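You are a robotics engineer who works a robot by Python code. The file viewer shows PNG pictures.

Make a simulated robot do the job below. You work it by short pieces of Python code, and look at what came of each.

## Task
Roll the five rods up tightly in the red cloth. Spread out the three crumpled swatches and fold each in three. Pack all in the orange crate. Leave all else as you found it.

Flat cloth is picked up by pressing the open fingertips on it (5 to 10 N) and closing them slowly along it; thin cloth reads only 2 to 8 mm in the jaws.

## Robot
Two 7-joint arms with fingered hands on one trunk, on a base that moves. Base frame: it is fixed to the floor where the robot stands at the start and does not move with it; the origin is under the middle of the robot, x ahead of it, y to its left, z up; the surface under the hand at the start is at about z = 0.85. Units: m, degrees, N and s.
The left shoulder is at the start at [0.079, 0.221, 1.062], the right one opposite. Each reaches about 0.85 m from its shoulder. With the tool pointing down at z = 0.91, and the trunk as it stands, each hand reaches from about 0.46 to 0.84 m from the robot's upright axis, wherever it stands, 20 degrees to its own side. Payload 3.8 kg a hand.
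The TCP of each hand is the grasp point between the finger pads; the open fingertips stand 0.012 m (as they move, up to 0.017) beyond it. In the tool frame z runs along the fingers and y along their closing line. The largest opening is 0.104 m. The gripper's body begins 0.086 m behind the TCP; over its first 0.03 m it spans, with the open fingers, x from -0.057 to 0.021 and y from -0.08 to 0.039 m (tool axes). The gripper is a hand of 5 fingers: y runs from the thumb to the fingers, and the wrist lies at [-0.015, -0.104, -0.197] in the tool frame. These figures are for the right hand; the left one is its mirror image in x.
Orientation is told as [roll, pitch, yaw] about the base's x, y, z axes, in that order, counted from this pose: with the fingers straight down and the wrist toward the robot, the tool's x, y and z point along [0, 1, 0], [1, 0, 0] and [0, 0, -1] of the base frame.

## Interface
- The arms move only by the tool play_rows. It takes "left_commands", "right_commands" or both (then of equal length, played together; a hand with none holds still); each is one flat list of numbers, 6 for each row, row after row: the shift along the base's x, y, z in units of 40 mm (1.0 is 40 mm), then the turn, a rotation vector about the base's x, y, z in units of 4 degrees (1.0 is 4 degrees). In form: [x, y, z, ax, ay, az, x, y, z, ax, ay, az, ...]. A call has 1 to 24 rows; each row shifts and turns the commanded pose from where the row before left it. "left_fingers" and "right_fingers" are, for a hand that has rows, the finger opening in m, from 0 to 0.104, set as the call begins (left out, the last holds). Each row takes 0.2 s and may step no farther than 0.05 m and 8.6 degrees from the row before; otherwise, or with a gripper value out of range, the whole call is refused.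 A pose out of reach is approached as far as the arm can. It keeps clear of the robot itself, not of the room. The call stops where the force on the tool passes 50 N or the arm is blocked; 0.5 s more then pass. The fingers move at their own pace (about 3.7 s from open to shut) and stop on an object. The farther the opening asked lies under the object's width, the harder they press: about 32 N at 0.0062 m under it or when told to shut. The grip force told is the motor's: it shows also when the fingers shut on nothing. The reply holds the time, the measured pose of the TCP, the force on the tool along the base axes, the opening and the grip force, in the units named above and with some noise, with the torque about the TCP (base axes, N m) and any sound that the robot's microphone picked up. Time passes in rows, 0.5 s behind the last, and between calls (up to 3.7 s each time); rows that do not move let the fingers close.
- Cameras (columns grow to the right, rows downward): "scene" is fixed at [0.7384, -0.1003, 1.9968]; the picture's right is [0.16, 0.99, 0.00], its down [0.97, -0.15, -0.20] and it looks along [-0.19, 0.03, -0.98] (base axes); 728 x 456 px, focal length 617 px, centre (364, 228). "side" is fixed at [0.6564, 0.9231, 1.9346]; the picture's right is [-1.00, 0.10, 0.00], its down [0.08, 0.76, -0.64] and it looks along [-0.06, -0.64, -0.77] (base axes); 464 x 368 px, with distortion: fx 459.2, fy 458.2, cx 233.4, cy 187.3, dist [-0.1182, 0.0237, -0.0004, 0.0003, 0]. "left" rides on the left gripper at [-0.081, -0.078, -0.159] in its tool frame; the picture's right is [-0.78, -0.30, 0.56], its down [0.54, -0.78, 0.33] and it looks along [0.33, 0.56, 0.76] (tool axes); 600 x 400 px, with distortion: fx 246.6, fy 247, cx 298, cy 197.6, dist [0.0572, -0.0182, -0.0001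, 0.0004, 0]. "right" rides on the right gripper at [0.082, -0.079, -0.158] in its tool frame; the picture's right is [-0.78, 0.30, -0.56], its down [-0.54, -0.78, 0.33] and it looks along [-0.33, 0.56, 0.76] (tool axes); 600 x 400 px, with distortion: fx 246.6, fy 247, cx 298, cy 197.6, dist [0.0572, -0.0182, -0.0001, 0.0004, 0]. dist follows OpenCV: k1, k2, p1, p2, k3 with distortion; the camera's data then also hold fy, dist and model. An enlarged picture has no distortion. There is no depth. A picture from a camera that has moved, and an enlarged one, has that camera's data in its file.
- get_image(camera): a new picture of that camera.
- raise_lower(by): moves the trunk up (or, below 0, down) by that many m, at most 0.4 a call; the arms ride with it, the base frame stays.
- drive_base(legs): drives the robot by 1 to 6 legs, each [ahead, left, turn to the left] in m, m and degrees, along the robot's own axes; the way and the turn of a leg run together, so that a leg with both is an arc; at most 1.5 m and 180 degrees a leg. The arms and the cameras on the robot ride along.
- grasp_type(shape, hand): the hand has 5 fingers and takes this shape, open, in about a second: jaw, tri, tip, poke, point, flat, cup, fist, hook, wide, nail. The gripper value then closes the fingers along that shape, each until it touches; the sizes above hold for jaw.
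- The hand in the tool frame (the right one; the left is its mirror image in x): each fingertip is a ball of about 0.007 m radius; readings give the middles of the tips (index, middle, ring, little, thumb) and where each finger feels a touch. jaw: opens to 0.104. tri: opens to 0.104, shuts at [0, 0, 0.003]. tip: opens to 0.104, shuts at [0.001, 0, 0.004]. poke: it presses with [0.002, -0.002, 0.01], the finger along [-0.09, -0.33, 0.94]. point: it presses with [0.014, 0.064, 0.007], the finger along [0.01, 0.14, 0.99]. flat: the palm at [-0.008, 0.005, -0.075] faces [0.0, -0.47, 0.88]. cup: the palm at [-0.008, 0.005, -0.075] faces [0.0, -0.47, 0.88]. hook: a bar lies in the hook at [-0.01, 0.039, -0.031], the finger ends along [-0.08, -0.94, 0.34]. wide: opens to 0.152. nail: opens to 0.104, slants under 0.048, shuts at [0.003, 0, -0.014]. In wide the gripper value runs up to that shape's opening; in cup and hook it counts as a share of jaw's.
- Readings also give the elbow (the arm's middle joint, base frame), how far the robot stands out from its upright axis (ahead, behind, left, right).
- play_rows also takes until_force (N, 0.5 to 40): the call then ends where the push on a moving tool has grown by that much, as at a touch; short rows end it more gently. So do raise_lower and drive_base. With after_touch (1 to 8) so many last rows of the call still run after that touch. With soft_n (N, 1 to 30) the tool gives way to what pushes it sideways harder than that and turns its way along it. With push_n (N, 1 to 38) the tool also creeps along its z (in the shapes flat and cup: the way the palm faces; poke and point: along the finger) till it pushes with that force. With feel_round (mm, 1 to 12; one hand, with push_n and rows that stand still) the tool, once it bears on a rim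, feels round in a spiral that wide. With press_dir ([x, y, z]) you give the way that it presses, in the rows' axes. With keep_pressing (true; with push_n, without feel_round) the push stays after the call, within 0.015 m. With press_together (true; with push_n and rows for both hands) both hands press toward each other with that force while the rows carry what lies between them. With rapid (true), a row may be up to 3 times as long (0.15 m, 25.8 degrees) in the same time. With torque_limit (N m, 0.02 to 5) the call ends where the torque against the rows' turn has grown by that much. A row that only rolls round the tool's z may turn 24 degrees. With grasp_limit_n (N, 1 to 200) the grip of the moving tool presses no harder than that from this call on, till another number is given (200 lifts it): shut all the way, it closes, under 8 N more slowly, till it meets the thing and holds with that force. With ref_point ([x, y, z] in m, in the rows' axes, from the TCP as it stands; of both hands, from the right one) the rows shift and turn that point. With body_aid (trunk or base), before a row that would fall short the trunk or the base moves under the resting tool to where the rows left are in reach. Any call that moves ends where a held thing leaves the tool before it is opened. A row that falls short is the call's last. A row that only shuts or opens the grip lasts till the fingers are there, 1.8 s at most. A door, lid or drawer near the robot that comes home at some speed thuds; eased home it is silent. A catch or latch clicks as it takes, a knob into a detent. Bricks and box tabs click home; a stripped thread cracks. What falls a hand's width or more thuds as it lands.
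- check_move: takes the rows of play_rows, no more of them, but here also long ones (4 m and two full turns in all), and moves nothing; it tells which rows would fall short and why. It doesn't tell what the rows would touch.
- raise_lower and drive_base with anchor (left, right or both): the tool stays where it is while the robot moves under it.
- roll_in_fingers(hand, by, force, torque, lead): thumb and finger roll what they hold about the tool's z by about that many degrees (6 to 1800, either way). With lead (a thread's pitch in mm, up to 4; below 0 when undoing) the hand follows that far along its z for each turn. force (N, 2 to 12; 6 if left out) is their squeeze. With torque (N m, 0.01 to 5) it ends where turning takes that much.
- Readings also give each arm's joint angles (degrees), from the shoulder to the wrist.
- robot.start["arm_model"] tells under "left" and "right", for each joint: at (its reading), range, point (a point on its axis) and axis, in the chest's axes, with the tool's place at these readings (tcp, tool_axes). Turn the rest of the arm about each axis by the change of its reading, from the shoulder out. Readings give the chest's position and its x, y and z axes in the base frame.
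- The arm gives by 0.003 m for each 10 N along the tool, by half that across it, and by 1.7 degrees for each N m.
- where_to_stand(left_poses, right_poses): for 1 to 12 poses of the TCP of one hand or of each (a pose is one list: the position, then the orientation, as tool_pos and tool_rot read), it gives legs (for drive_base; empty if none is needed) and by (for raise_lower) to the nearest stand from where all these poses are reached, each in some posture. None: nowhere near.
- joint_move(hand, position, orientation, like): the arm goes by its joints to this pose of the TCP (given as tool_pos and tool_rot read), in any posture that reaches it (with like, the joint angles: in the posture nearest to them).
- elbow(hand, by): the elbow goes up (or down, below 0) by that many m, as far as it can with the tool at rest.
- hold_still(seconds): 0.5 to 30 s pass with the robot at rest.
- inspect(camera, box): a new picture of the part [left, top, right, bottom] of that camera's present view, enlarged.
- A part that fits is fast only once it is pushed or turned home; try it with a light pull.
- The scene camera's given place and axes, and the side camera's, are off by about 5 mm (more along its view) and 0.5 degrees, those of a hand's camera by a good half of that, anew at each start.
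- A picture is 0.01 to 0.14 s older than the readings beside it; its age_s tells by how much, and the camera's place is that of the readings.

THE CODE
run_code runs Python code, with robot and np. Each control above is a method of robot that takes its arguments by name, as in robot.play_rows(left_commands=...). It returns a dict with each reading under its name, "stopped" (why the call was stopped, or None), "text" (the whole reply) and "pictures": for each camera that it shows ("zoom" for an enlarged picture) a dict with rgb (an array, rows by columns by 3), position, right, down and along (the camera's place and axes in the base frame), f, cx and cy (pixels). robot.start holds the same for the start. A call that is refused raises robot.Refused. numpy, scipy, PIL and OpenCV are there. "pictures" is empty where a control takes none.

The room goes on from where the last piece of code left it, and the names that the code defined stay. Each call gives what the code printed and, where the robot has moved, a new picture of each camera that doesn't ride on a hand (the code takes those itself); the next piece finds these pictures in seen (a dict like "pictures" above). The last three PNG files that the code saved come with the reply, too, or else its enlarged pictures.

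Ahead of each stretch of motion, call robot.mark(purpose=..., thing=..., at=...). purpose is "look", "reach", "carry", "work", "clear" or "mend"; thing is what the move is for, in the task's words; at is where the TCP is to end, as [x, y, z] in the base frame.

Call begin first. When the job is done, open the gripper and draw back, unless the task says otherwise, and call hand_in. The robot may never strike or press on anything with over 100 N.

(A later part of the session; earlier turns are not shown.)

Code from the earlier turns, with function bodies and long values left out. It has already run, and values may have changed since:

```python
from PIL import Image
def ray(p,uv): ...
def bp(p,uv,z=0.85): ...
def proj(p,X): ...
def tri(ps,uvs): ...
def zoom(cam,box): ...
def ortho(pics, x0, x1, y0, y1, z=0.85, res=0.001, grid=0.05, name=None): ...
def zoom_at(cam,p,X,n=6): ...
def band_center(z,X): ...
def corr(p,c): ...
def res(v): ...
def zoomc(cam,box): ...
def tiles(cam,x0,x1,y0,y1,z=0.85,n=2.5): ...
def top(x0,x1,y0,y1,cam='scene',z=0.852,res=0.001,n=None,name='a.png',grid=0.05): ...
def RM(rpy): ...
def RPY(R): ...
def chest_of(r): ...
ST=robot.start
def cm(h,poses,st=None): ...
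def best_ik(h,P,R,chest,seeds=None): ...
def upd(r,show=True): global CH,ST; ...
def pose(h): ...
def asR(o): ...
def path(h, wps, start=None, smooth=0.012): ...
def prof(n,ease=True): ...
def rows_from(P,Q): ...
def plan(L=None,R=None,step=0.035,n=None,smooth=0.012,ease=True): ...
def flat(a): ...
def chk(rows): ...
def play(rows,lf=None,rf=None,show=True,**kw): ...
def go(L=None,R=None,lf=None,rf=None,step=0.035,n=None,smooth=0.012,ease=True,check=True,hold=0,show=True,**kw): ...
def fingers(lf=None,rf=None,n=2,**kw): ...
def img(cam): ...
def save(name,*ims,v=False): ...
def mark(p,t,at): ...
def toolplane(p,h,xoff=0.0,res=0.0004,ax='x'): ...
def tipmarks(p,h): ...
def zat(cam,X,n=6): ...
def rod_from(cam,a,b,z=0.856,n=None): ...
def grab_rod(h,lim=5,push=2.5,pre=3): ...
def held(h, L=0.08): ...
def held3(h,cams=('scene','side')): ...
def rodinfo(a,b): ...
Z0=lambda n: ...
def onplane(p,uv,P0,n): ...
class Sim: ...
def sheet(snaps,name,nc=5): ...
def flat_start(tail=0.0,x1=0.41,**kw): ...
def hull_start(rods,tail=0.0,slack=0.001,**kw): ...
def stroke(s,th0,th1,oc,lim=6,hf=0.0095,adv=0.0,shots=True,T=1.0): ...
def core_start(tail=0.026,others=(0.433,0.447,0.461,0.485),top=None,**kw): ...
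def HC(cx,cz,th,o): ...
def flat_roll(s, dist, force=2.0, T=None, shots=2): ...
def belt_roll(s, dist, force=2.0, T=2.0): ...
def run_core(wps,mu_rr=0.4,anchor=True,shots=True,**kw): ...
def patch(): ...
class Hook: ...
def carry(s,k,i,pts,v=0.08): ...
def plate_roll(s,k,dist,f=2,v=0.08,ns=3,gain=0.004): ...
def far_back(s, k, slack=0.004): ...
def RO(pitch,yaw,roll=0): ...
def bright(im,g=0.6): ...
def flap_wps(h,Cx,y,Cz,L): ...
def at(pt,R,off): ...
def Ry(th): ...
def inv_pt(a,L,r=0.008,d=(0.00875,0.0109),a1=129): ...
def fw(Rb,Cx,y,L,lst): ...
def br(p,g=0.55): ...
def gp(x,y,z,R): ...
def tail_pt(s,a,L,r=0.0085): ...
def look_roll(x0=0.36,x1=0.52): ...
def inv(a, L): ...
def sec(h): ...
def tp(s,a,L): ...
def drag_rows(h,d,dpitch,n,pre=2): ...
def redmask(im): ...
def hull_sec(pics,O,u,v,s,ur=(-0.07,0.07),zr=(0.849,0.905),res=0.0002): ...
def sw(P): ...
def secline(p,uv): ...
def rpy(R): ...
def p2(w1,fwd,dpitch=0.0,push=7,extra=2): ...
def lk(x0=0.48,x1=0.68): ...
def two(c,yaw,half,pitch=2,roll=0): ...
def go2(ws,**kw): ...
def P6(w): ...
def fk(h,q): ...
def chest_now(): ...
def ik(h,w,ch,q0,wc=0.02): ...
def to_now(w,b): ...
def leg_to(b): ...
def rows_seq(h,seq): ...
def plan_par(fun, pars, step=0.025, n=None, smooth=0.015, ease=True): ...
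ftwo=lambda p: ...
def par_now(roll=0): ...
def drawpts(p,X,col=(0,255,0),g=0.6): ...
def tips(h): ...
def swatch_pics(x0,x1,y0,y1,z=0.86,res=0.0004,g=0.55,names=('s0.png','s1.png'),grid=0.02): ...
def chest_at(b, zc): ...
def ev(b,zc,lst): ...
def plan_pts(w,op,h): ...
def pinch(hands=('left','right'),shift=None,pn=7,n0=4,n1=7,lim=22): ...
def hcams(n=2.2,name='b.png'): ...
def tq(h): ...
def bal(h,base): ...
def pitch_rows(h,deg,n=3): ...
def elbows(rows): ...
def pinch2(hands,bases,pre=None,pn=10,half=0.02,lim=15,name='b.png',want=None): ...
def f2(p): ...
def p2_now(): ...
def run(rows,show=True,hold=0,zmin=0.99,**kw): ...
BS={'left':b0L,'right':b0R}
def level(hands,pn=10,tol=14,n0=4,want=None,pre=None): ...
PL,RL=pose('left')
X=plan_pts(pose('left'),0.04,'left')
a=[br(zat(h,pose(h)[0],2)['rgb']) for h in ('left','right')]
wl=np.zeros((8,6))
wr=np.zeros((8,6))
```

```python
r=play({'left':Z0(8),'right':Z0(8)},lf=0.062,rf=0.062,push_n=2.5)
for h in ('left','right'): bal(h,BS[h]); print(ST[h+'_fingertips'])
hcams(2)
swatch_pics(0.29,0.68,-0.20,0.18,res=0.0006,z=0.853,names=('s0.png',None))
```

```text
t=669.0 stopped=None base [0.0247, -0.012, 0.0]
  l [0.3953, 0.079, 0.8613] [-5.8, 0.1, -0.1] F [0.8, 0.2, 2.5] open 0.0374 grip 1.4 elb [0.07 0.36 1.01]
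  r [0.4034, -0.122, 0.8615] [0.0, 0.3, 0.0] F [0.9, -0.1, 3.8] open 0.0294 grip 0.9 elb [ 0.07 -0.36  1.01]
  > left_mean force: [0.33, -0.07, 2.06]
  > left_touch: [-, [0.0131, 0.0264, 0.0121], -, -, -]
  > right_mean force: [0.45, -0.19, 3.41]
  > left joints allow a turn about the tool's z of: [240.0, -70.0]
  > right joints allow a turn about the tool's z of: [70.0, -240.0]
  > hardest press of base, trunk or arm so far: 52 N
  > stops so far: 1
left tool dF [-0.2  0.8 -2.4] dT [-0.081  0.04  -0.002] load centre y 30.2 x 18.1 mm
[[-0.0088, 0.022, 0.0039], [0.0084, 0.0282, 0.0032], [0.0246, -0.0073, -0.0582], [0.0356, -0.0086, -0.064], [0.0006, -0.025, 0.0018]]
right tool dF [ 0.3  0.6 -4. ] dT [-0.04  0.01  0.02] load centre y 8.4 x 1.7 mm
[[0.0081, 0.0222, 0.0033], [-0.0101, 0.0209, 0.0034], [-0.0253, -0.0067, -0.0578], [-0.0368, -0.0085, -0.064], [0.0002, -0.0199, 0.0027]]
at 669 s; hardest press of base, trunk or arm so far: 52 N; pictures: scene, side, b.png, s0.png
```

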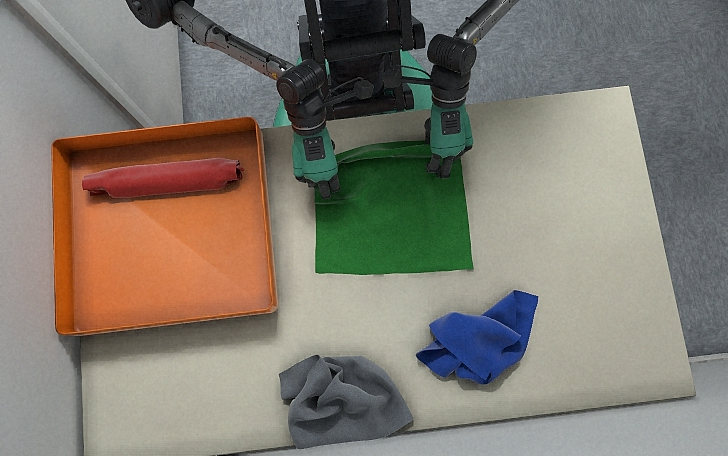

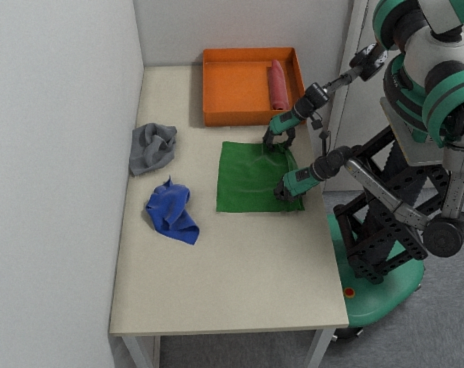

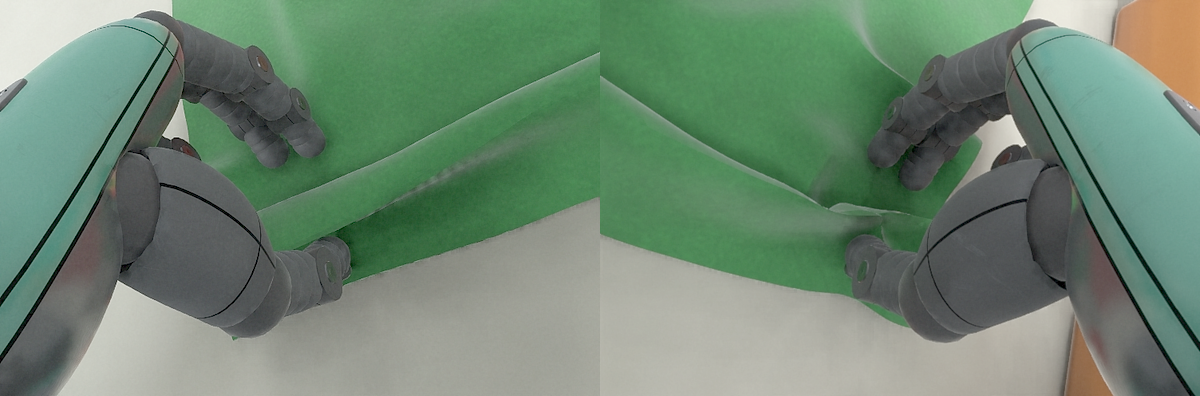

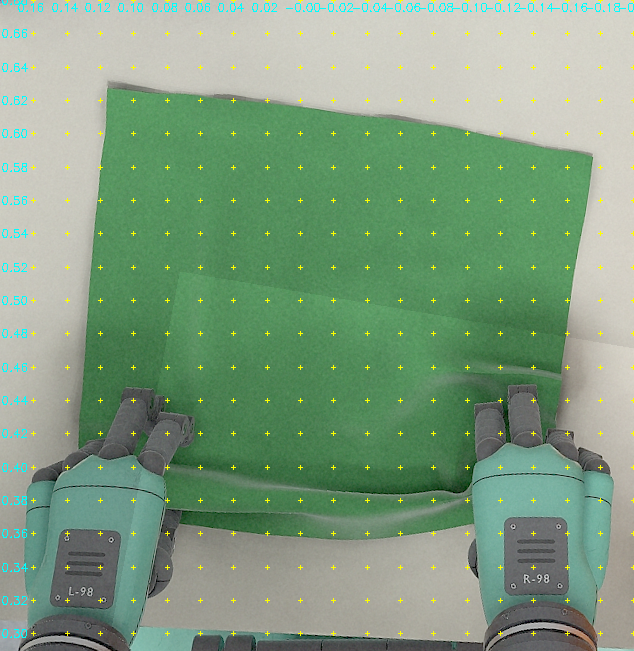

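```python
wl=np.zeros((8,6)); wr=np.zeros((8,6))
r=play({'left':wl,'right':wr},lf=0.068,rf=0.066,push_n=5,grasp_limit_n=200)
for h in ('left','right'): bal(h,BS[h]); print(ST[h+'_fingertips'])
hcams(2)
swatch_pics(0.29,0.68,-0.20,0.18,res=0.0006,z=0.853,names=('s0.png',None))
```

```text
t=671.7 stopped=None base [0.0246, -0.012, 0.0]
  l [0.3949, 0.079, 0.8614] [-5.8, 0.3, -0.1] F [0.0, 0.2, 3.1] open 0.0457 grip 0.7 elb [0.07 0.36 1.01]
  r [0.4036, -0.1224, 0.8616] [0.0, 0.2, 0.0] F [1.1, -0.6, 4.6] open 0.039 grip 1.0 elb [ 0.07 -0.36  1.01]
  > left_mean force: [-0.08, 0.25, 2.98]
  > left_touch: [-, [0.0132, 0.0293, 0.0123], -, -, -]
  > right_mean force: [0.73, -0.32, 4.59]
  > left joints allow a turn about the tool's z of: [240.0, -70.0]
  > right joints allow a turn about the tool's z of: [70.0, -240.0]
  > hardest press of base, trunk or arm so far: 52 N
  > stops so far: 1
left tool dF [-0.3  0.  -3. ] dT [0.051 0.02  0.005] load centre y -17.3 x 7.8 mm
[[-0.009, 0.0282, 0.0042], [0.009, 0.0322, 0.0025], [0.0248, -0.005, -0.0577], [0.0375, -0.007, -0.0637], [-0.0001, -0.0299, 0.0036]]
right tool dF [-0.2  0.8 -4.8] dT [-0.05  0.03 -0.01] load centre y 8.6 x 6.7 mm
[[0.0082, 0.0267, 0.0044], [-0.0082, 0.0273, 0.0042], [-0.0253, -0.0067, -0.0578], [-0.0368, -0.0085, -0.064], [0.0, -0.0247, 0.0026]]
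at 672 s; hardest press of base, trunk or arm so far: 52 N; pictures: scene, side, b.png, s0.png
```

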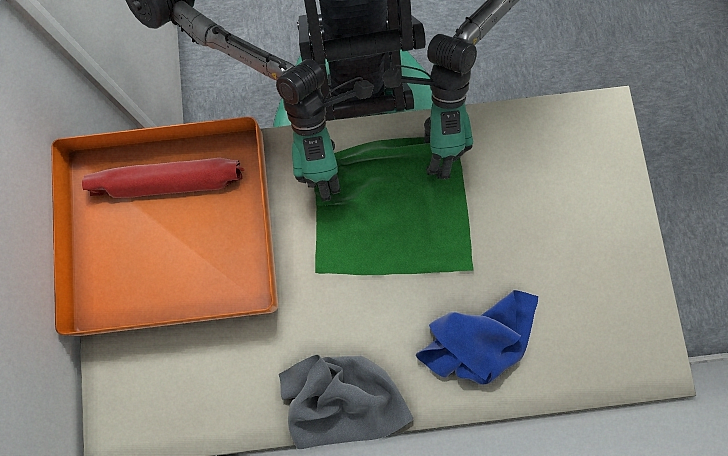

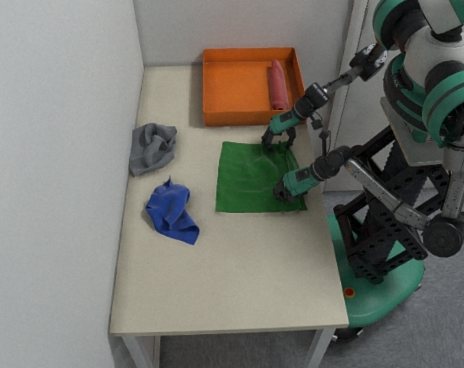

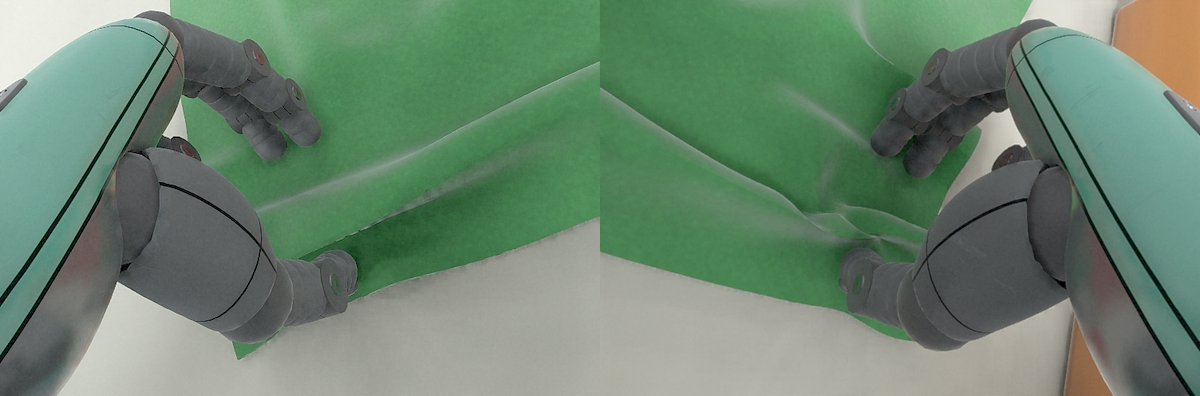

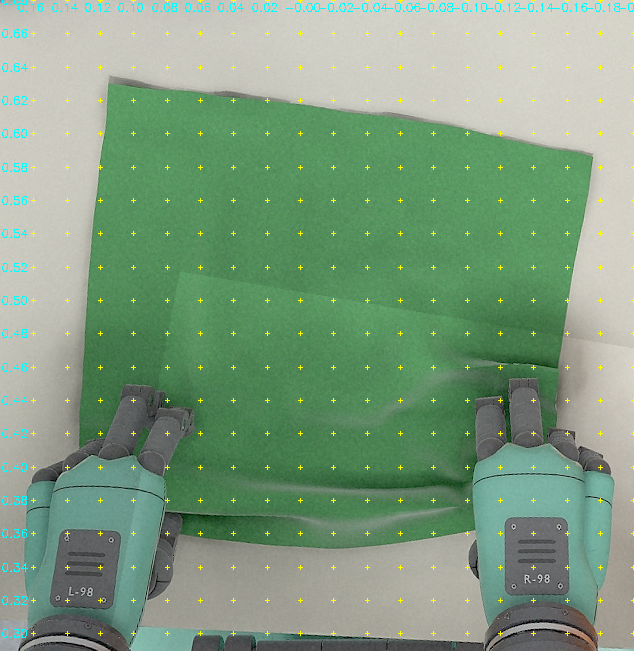

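```python
wl=np.zeros((9,6)); wl[1:7,0]=-0.008/6/0.04
r=play({'left':wl,'right':wl.copy()},lf=0.097,rf=0.100,push_n=4.5)
for h in ('left','right'): bal(h,BS[h])
hcams(2)
swatch_pics(0.29,0.68,-0.20,0.18,res=0.0006,z=0.853,names=('s0.png',None))
```

```text
t=674.8 stopped=None base [0.0246, -0.012, 0.0]
  l [0.3887, 0.0787, 0.861] [-5.8, -0.6, -0.2] F [1.9, 0.1, 5.4] open 0.0978 grip 0.0 elb [0.07 0.36 1.01]
  r [0.3954, -0.1221, 0.8618] [0.0, -0.2, 0.0] F [0.4, -0.3, 5.2] open 0.0968 grip 0.0 elb [ 0.06 -0.37  1.01]
  > left_mean force: [1.88, 0.12, 5.45]
  > left_touch: [-, [0.0129, 0.058, 0.0134], -, -, -]
  > right_mean force: [0.86, -0.26, 5.49]
  > left joints allow a turn about the tool's z of: [240.0, -70.0]
  > right joints allow a turn about the tool's z of: [70.0, -240.0]
  > hardest press of base, trunk or arm so far: 52 N
  > stops so far: 1
left tool dF [-0.6  2.  -5.2] dT [-0.264  0.051  0.068] load centre y 46.5 x 11.0 mm
right tool dF [ 0.1  0.1 -5.4] dT [-0.41 -0.03 -0.  ] load centre y 75.7 x -5.8 mm
at 675 s; hardest press of base, trunk or arm so far: 52 N; pictures: scene, side, b.png, s0.png
```

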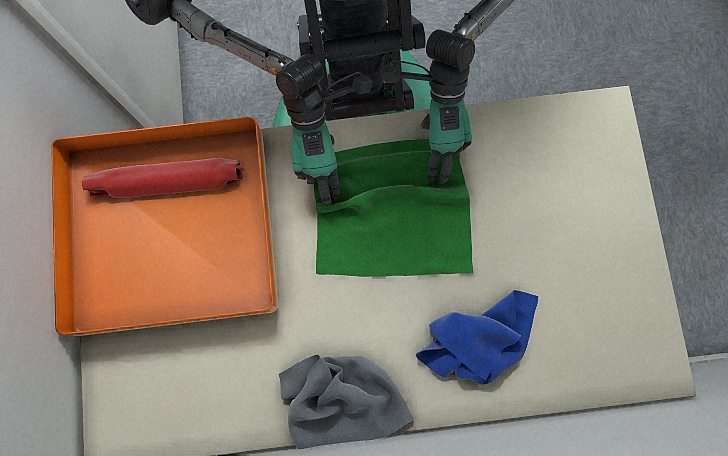

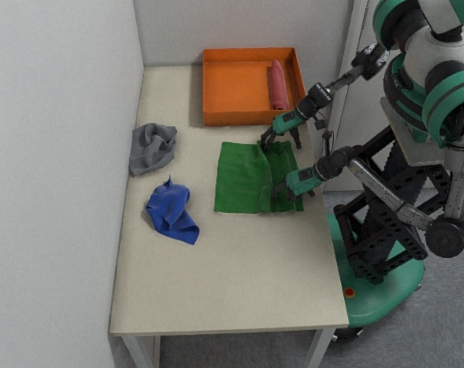

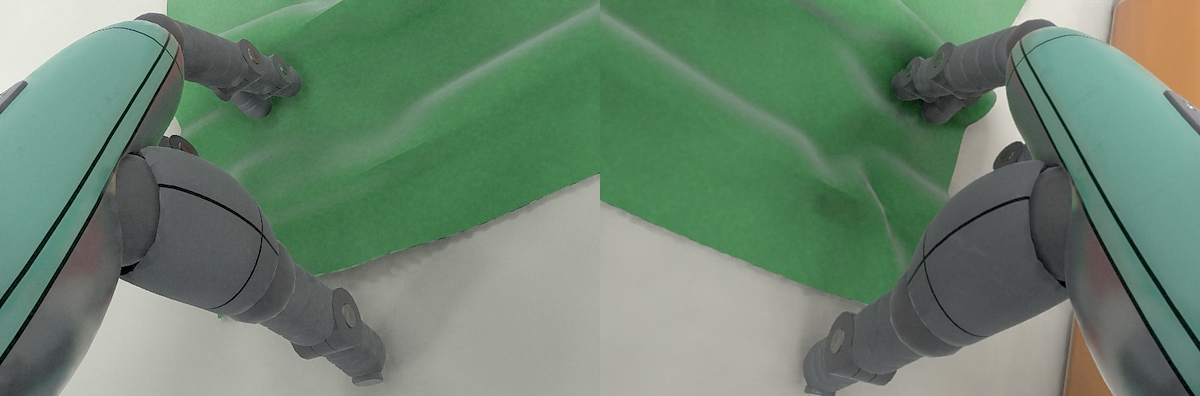

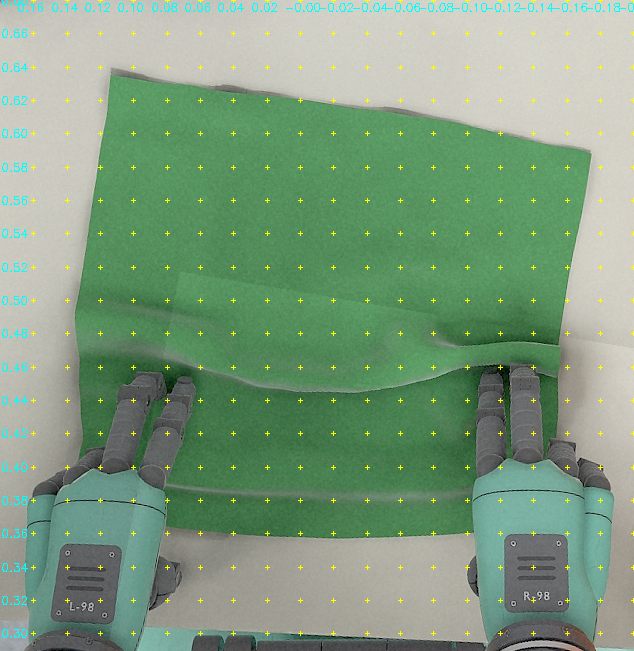

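```python
PL,RL=pose('left'); PR,RR=pose('right')
rows=plan(L=[(PL+[-0.018,0.002,0.002],RO(2,0,-6))],R=[(PR+[-0.047,0.004,0.002],RO(2,0))],n=9,smooth=0)
print(chk(rows)); elbows(rows)
mark('work','green swatch',PR+[-0.047,0.004,0])
r=play(rows,push_n=3.5)
swatch_pics(0.27,0.68,-0.20,0.18,res=0.0006,z=0.853,names=('s0.png',None)); hcams(1.6)
```

```text
every row is in reach
left elbow end [0.06 0.36 1.02] min z 1.02 min y 0.36 [  0  35 -39 129   1 -76  54]
right elbow end [ 0.03 -0.38  1.01] min z 1.01 min y -0.38 [ -6  33 -37 133  -6 -81  49]
t=677.1 stopped=None base [0.0246, -0.012, 0.0]
  l [0.371, 0.0808, 0.8636] [-5.9, 2.1, -0.2] F [0.5, -0.3, 4.9] open 0.0969 grip 0.0 elb [0.06 0.36 1.02]
  r [0.3488, -0.1181, 0.8639] [0.0, 2.0, 0.1] F [1.2, -0.4, 2.8] open 0.097 grip 0.1 elb [ 0.03 -0.37  1.01]
  > left_touch: [-, [0.0131, 0.0569, 0.012], -, -, -]
  > left joints allow a turn about the tool's z of: [240.0, -70.0]
  > right joints allow a turn about the tool's z of: [60.0, -250.0]
  > hardest press of base, trunk or arm so far: 52 N
  > stops so far: 1
at 677 s; hardest press of base, trunk or arm so far: 52 N; pictures: scene, side, s0.png, b.png
```

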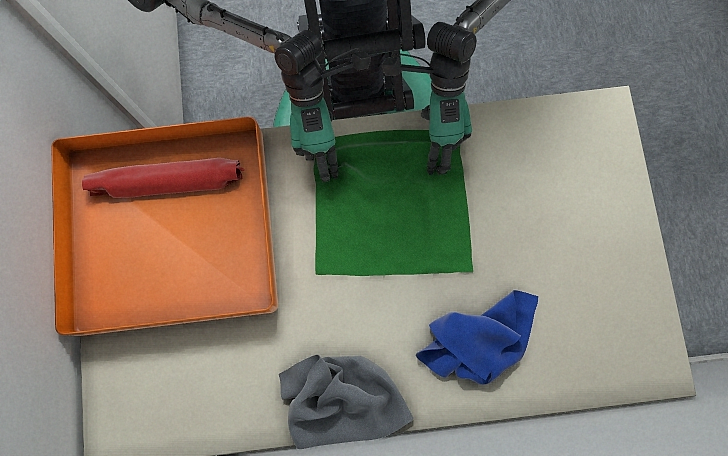

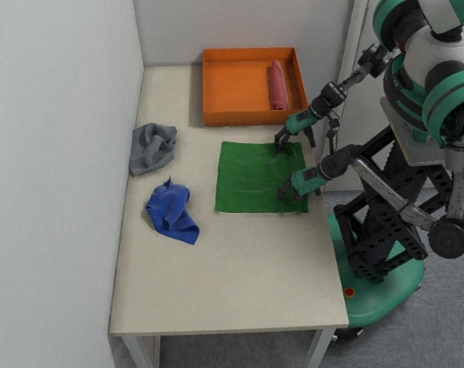

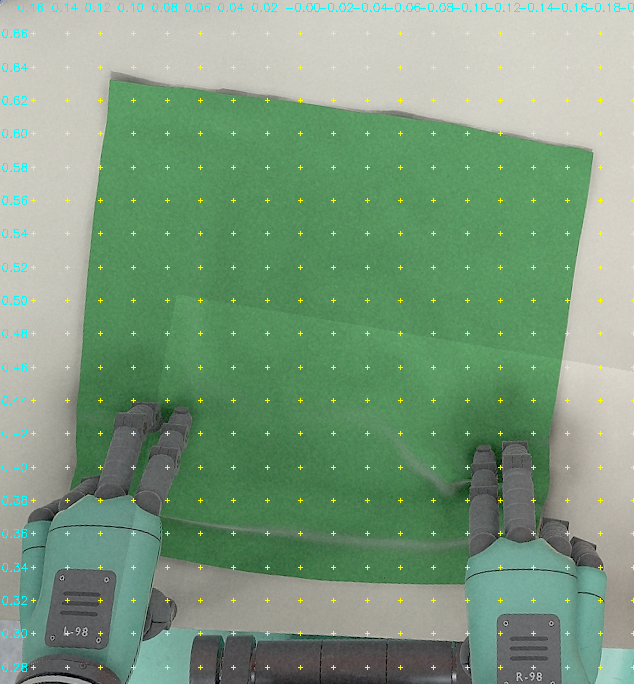

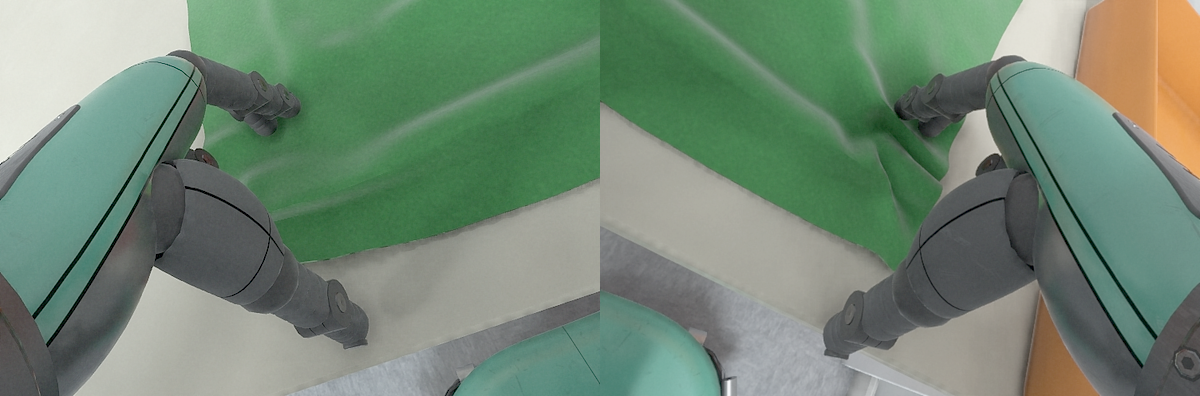

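```python
PL,RL=pose('left'); PR,RR=pose('right')
wl=(np.array([0.437,0.108,0.905]),RO(0,-7)); wr=(np.array([0.405,-0.125,0.905]),RO(0,-7))
rows=plan(L=[(PL+[0.003,0.003,0.03],None),wl],R=[(PR+[0.003,0,0.03],None),wr],n=9)
mark('reach','green swatch',wr[0])
play({h:v[:2] for h,v in rows.items()},show=False)
r=run({h:v[2:] for h,v in rows.items()},lf=0.04,rf=0.04,hold=4)
BS={h:tq(h) for h in ('left','right')}; print(BS)
swatch_pics(0.29,0.68,-0.20,0.18,res=0.0006,z=0.851); hcams(1.3)
```

```text
left elbow end [0.11 0.37 1.03] min z 1.02 min y 0.37 [ 12  36 -36 125  12 -80  41]
right elbow end [ 0.08 -0.35  1.  ] min z 1.00 min y -0.36 [  3  27 -34 130  -4 -89  48]
t=680.8 stopped=None base [0.0247, -0.012, 0.0]
  l [0.4353, 0.1081, 0.9024] [-0.4, 0.9, -6.5] F [0.0, 0.1, -0.1] open 0.0396 grip 0.0 elb [0.11 0.36 1.03]
  r [0.4041, -0.1252, 0.9035] [-0.1, 0.9, -6.8] F [0.3, 0.3, -0.2] open 0.0404 grip 0.1 elb [ 0.08 -0.35  1.  ]
  > left_mean force: [-0.17, 0.07, -0.16]
  > right_mean force: [0.24, 0.21, -0.18]
  > left joints allow a turn about the tool's z of: [230.0, -80.0]
  > right joints allow a turn about the tool's z of: [60.0, -250.0]
  > hardest press of base, trunk or arm so far: 52 N
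  > stops so far: 1
{'left': (array([-0.02, -0.02, -0.01]), array([-0.17,  0.07, -0.16])), 'right': (array([-0.05,  0.02, -0.03]), array([ 0.24,  0.21, -0.18]))}
at 681 s; hardest press of base, trunk or arm so far: 52 N; pictures: scene, side, s0.png, s1.png, b.png
```

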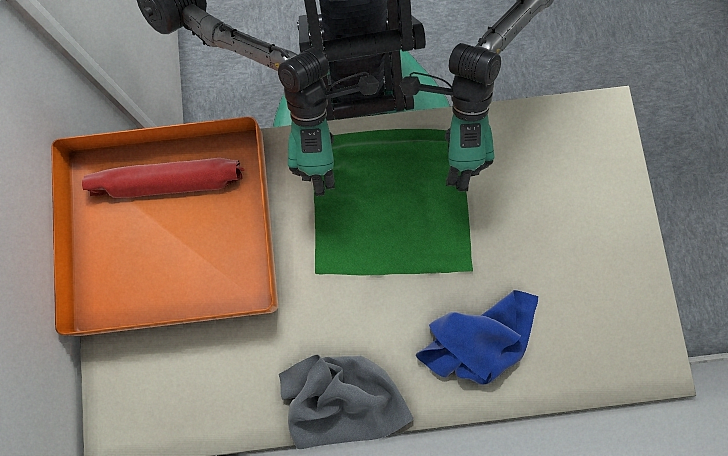

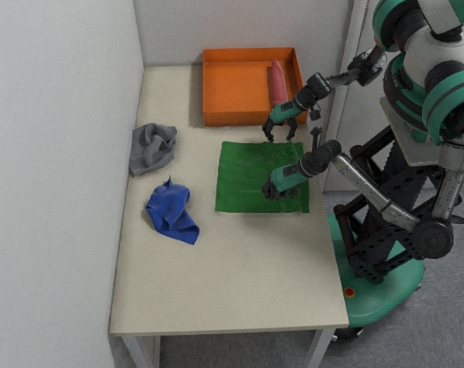

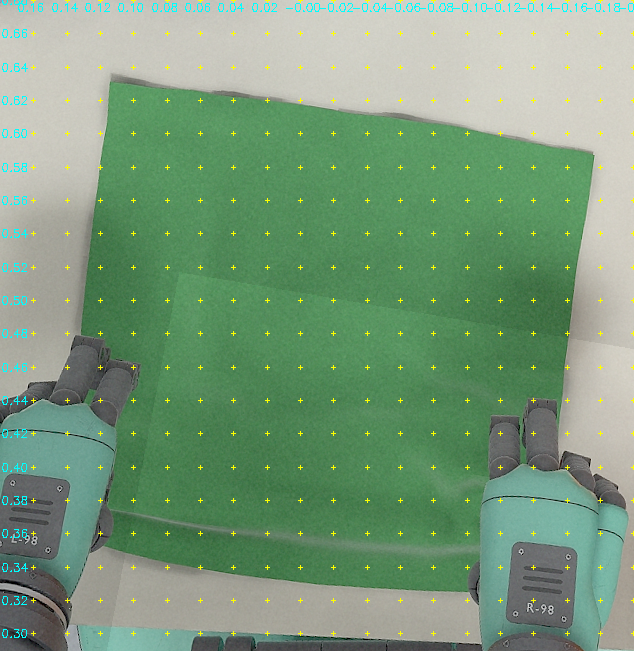

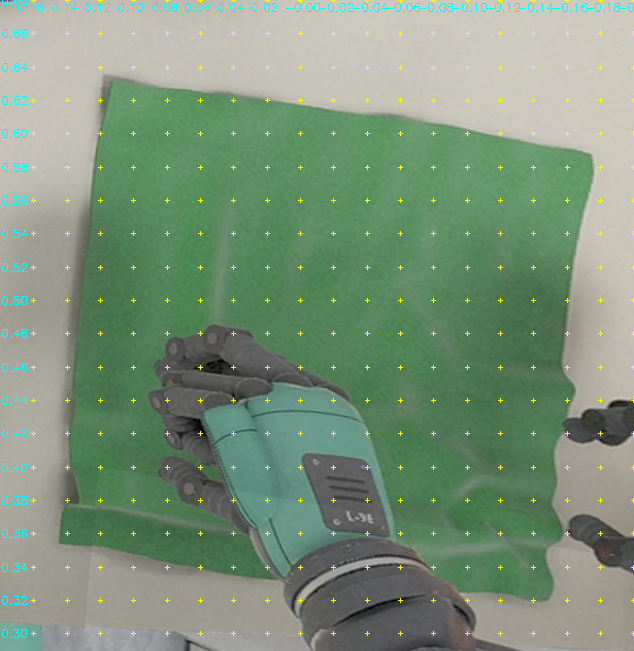

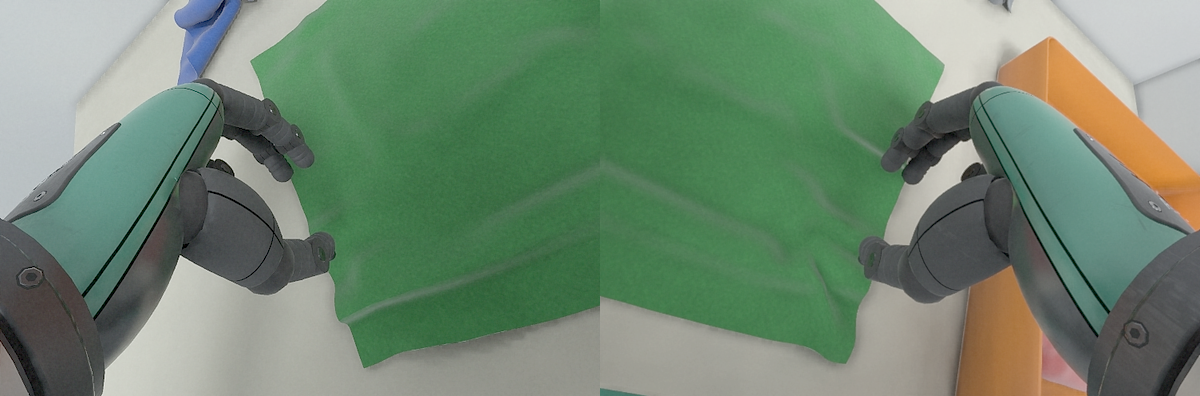

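```python
wl=(np.array([0.439,0.109,0.866]),RO(0.1,-8)); wr=(np.array([0.403,-0.126,0.866]),RO(0.1,-8))
mark('work','green swatch',wr[0])
r=run(plan(L=[wl],R=[wr],n=4),show=False)
r=pinch2(('left','right'),BS)
```

```text
left elbow end [0.1  0.37 1.02] min z 1.02 min y 0.37 [ 10  35 -37 120  10 -72  40]
right elbow end [ 0.06 -0.35  1.  ] min z 1.00 min y -0.35 [  0  27 -35 125  -8 -83  51]
left tool dF [ -0.   -0.4 -11.1] dT [ 0.355  0.011 -0.021] load centre y -31.7 x 1.0 mm
right tool dF [ -1.3  -0.2 -11.6] dT [-0.023  0.054 -0.03 ] load centre y 2.1 x 5.9 mm
  pitch [[-0.1, -0.1, -8.0], [0.2, -0.4, -8.1]] [0.8614, 0.8617]
left tool dF [ 0.  -0.6 -9.4] dT [ 0.047 -0.027  0.01 ] load centre y -4.3 x -2.9 mm
right tool dF [-0.1 -0.2 -9.9] dT [-0.037  0.026 -0.06 ] load centre y 3.9 x 2.7 mm
  pitch [[-0.2, 0.2, -8.1], [0.2, -0.4, -8.0]] [0.8611, 0.8617]
left tool dF [  0.7   0.8 -10.1] dT [ 0.035  0.035 -0.05 ] load centre y -4.3 x 2.7 mm
  open 0.0127
right tool dF [ -1.6   0.6 -10.8] dT [-0.088  0.164 -0.049] load centre y 7.5 x 16.9 mm
  open 0.0106
left open 0.0065 grip 14.6 [0.4392, 0.1084, 0.86] [-0.0079, 0.0083, 0.0034] [0.0088, 0.0067, 0.0026] [-0.0013, -0.0031, 0.0012]
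right open 0.0057 grip 14.8 [0.4033, -0.1254, 0.8606] [0.0081, 0.0058, 0.0029] [-0.0087, 0.0064, 0.0029] [0.0002, -0.0055, 0.0008]
at 689 s; hardest press of base, trunk or arm so far: 52 N; pictures: scene, side, a.png, b.png
```

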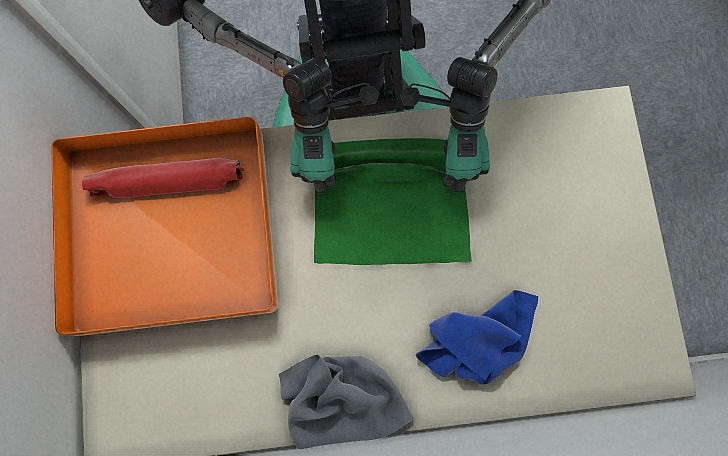

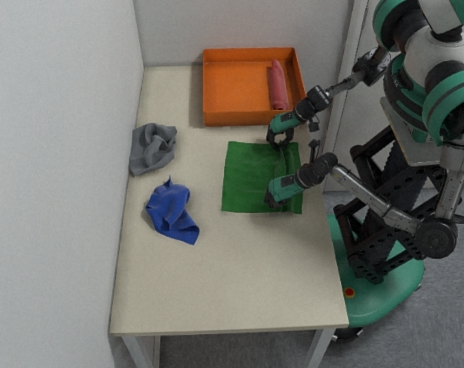

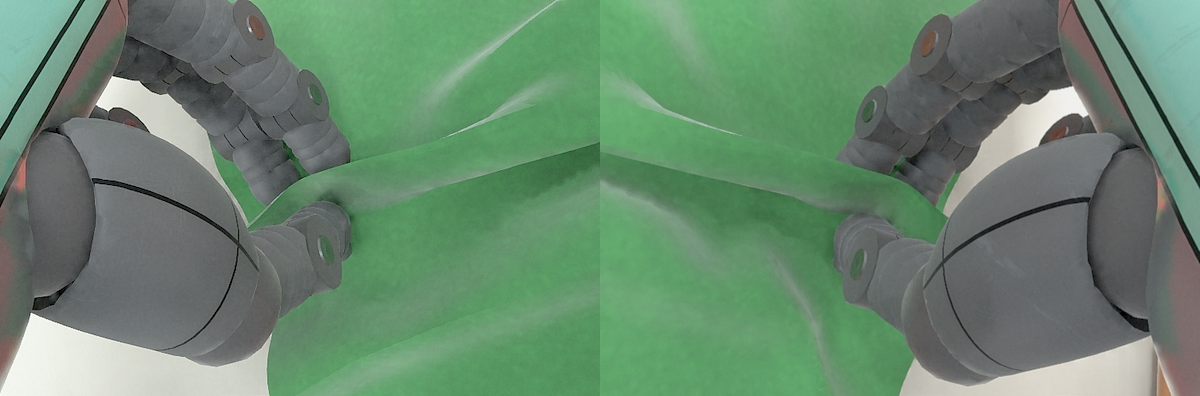

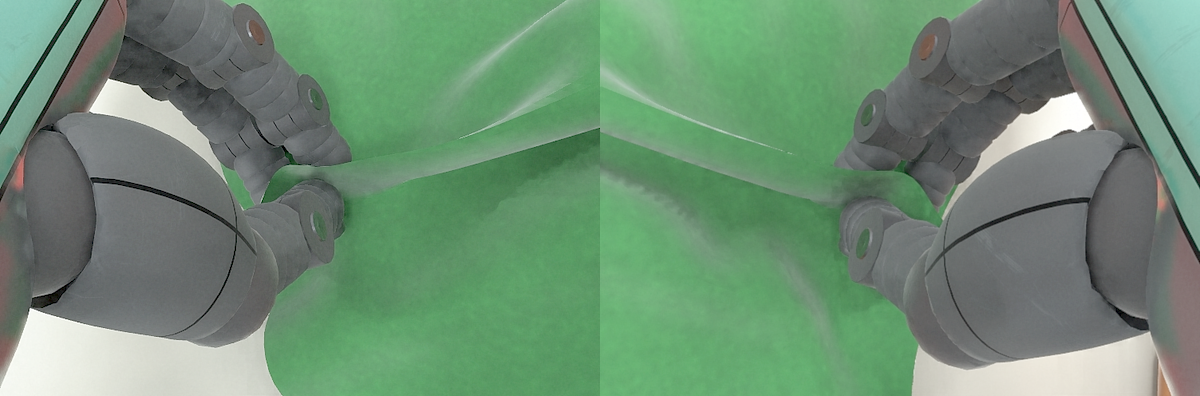

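```python
p=p2_now(); hf=p[4]+0.0005; print(p)
pts=[p,[0.428,-0.012,0.93,-7,hf,-5,0,0,0],[0.445,-0.02,1.055,-3,hf,-14,0,0,0]]
rows=plan_par(f2,pts,step=0.02,smooth=0.01)
mark('work','green swatch',f2(pts[-1])[1][0])
r=run(rows,zmin=0.97)
save('b.png',br(img('left')['rgb']),br(img('right')['rgb']))
save('c.png',br(zat('side',[0.45,0.0,0.96],3)['rgb']),br(zat('scene',[0.47,0,0.98],2.5)['rgb']))
```

```text
[ 0.4213 -0.0085  0.8603 -8.7296  0.1183 -0.05    0.7296  0.6296 -0.0006]
left elbow end [0.16 0.35 1.03] min z 1.03 min y 0.35 [ 22  31 -33 139   7 -94  43]
right elbow end [ 0.13 -0.35  1.01] min z 1.00 min y -0.35 [ 15  26 -28 142  -1 -98  39]
t=692.0 stopped=None base [0.0246, -0.012, 0.0]
  l [0.451, 0.0993, 1.052] [0.2, -13.5, -3.1] F [-0.2, 0.8, -0.1] open 0.0063 grip 14.9 elb [0.16 0.35 1.03]
  r [0.4389, -0.1388, 1.0523] [-0.4, -13.6, -3.1] F [-0.4, -0.8, -0.4] open 0.0019 grip 15.2 elb [ 0.13 -0.34  1.01]
  > left joints allow a turn about the tool's z of: [250.0, -60.0]
  > right joints allow a turn about the tool's z of: [60.0, -250.0]
  > hardest press of base, trunk or arm so far: 52 N
  > stops so far: 1
at 694 s; hardest press of base, trunk or arm so far: 52 N; pictures: scene, side, b.png, c.png
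```

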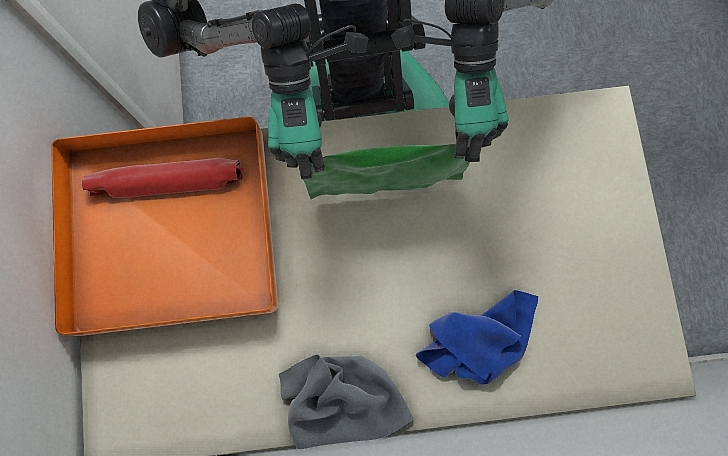

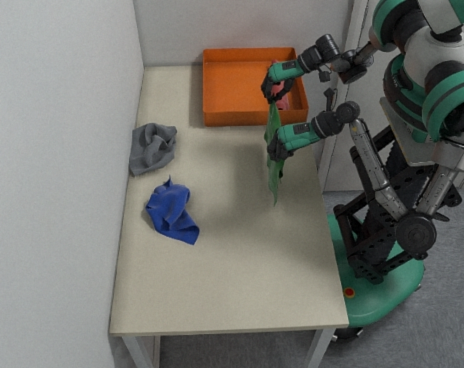

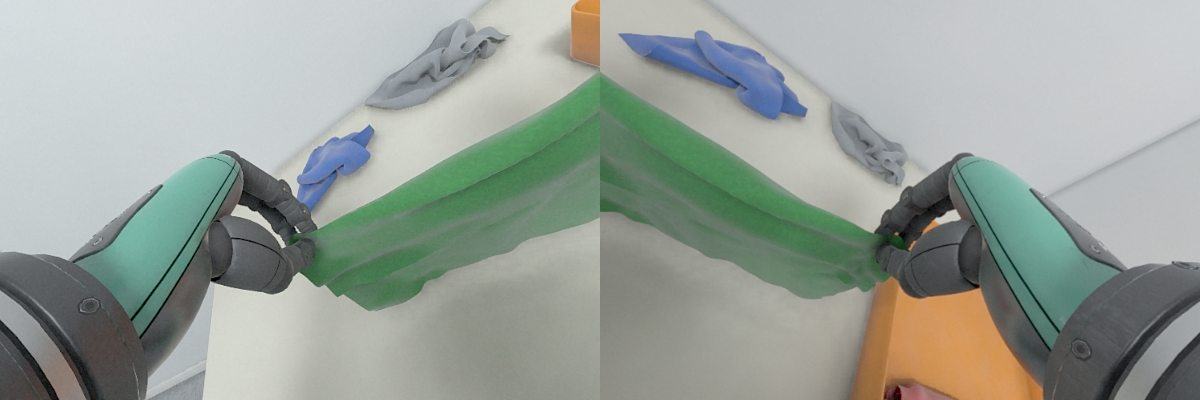

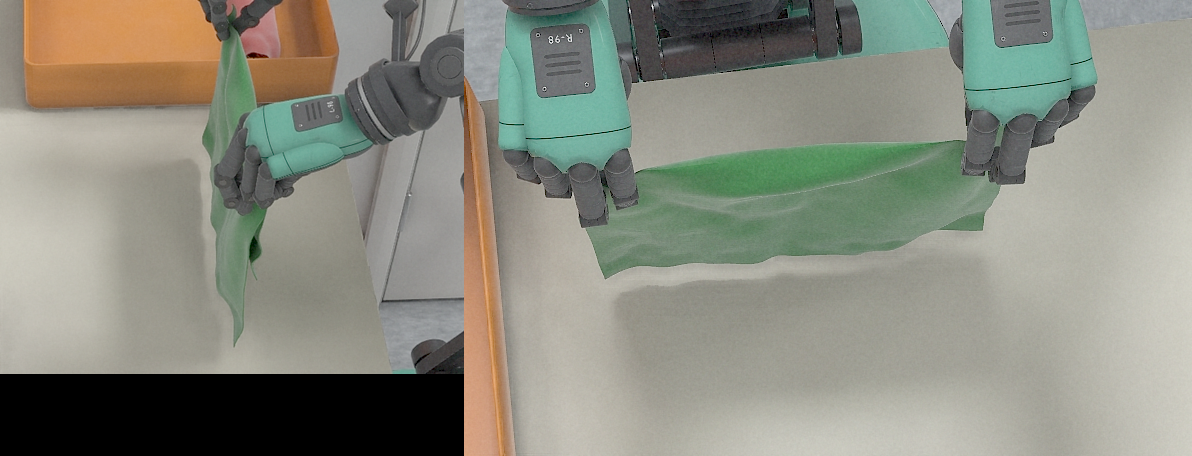

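```python
p=p2_now()
pts=[p,[0.448,-0.02,1.036,-3,hf,-13,0,0,0],[0.55,-0.025,0.955,-3,hf,-2,0,0,0],[0.625,-0.028,0.892,-3,hf,10,0,0,0],[0.632,-0.028,0.878,-3,hf,14,0,0,0]]
rows=plan_par(f2,pts,step=0.02,smooth=0.006)
mark('work','green swatch',f2(pts[-1])[1][0])
r=run(rows,zmin=0.97)
save('b.png',br(img('left')['rgb']),br(img('right')['rgb']))
swatch_pics(0.38,0.70,-0.21,0.15,res=0.0006,z=0.853)
```

```text
left elbow end [0.28 0.23 1.09] min z 1.03 min y 0.23 [ 50   7 -36  57  22 -74  22]
right elbow end [ 0.26 -0.26  1.07] min z 1.01 min y -0.34 [ 43   9 -27  65  15 -79  24]
t=697.7 stopped=None base [0.0246, -0.012, 0.0]
  l [0.6372, 0.0908, 0.8774] [0.1, 14.3, -3.1] F [0.1, -0.5, -0.3] open 0.0063 grip 15.2 elb [0.28 0.23 1.09]
  r [0.625, -0.1465, 0.8775] [0.5, 13.8, -3.0] F [0.7, -0.1, -0.2] open 0.0019 grip 14.8 elb [ 0.26 -0.27  1.07]
  > left joints allow a turn about the tool's z of: [50.0, -50.0]
  > right joints allow a turn about the tool's z of: [60.0, -60.0]
  > hardest press of base, trunk or arm so far: 52 N
  > stops so far: 1
at 698 s; hardest press of base, trunk or arm so far: 52 N; pictures: scene, side, b.png, s0.png, s1.png
```

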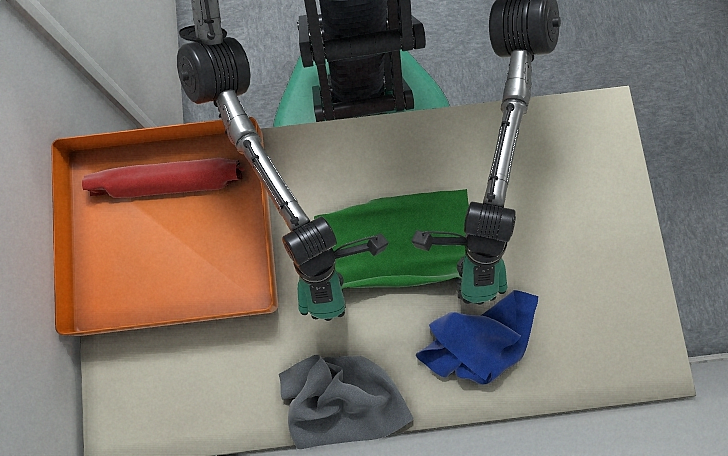

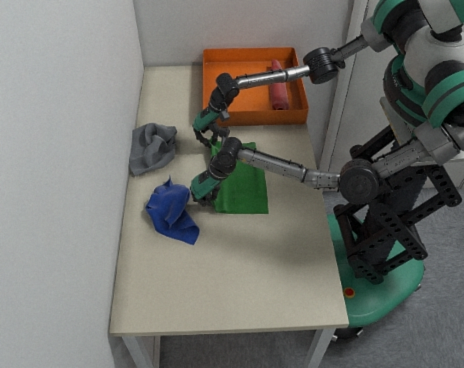

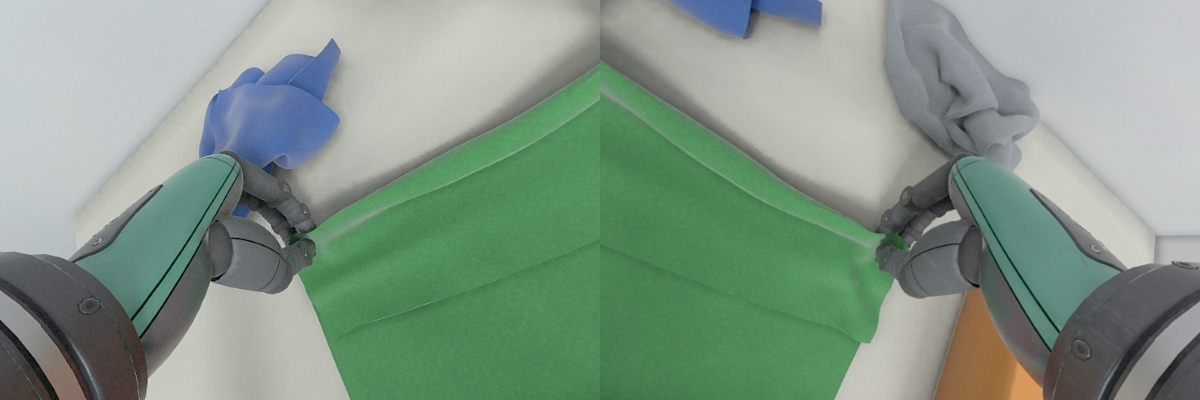

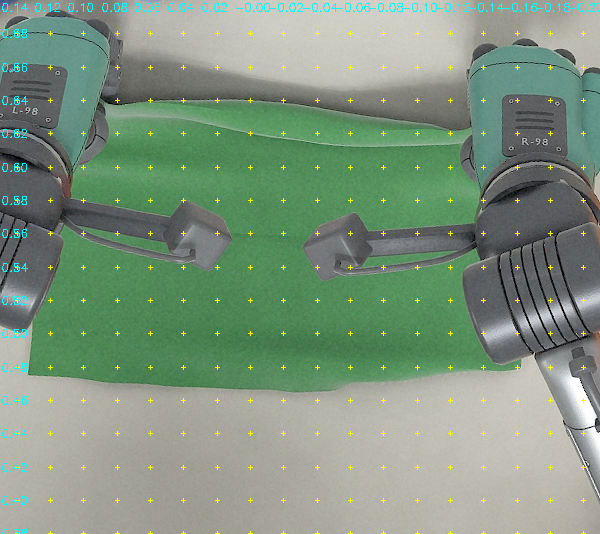

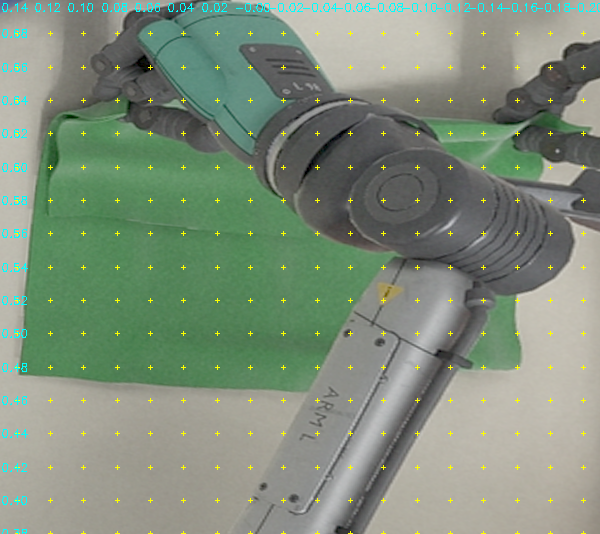

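```python
p=p2_now()
a=plan_par(f2,[p,[0.650,-0.028,0.880,-3,hf,13,0,0,0]],n=5,ease=False)
a={h:np.vstack([np.zeros((1,6)),v]) for h,v in a.items()}
mark('work','green swatch',[0.644,-0.146,0.88])
r=run(a,lf=0.04,rf=0.04,show=False)
p=p2_now()
rows=plan_par(f2,[p,[0.652,-0.028,0.925,-3,hf,9,0,0,0],[0.60,-0.026,0.925,-3,hf,3,0,0,0],[0.565,-0.024,0.91,-3,hf,0,0,0,0]],step=0.02,smooth=0.008)
mark('reach','green swatch',[0.56,-0.142,0.865])
r=run(rows,hold=2)
BS={h:tq(h) for h in ('left','right')}
swatch_pics(0.42,0.70,-0.21,0.16,res=0.0005,z=0.853,grid=0.01); hcams(1.3)
```

```text
left elbow end [0.29 0.22 1.1 ] min z 1.09 min y 0.22 [ 53   5 -36  50  22 -71  21]
right elbow end [ 0.27 -0.26  1.08] min z 1.07 min y -0.27 [ 48  10 -32  59  19 -75  25]
left elbow end [0.2  0.29 1.03] min z 1.03 min y 0.24 [ 31  20 -35  96  13 -76  33]
right elbow end [ 0.19 -0.32  1.03] min z 1.03 min y -0.32 [ 26  21 -32 100  10 -79  37]
t=702.6 stopped=None base [0.0247, -0.012, 0.0]
  l [0.5713, 0.0949, 0.9096] [0.3, -0.1, -3.1] F [0.5, 0.3, 0.3] open 0.04 grip 0.1 elb [0.2  0.3  1.03]
  r [0.5584, -0.1422, 0.9095] [0.1, 0.1, -2.7] F [0.0, -0.4, -0.2] open 0.0409 grip 0.1 elb [ 0.18 -0.32  1.02]
  > left_mean force: [-0.08, 0.19, 0.02]
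  > right_mean force: [-0.07, -0.38, -0.01]
  > left joints allow a turn about the tool's z of: [120.0, -120.0]
  > right joints allow a turn about the tool's z of: [100.0, -140.0]
  > hardest press of base, trunk or arm so far: 52 N
  > stops so far: 1
at 703 s; hardest press of base, trunk or arm so far: 52 N; pictures: scene, side, s0.png, s1.png, b.png
```

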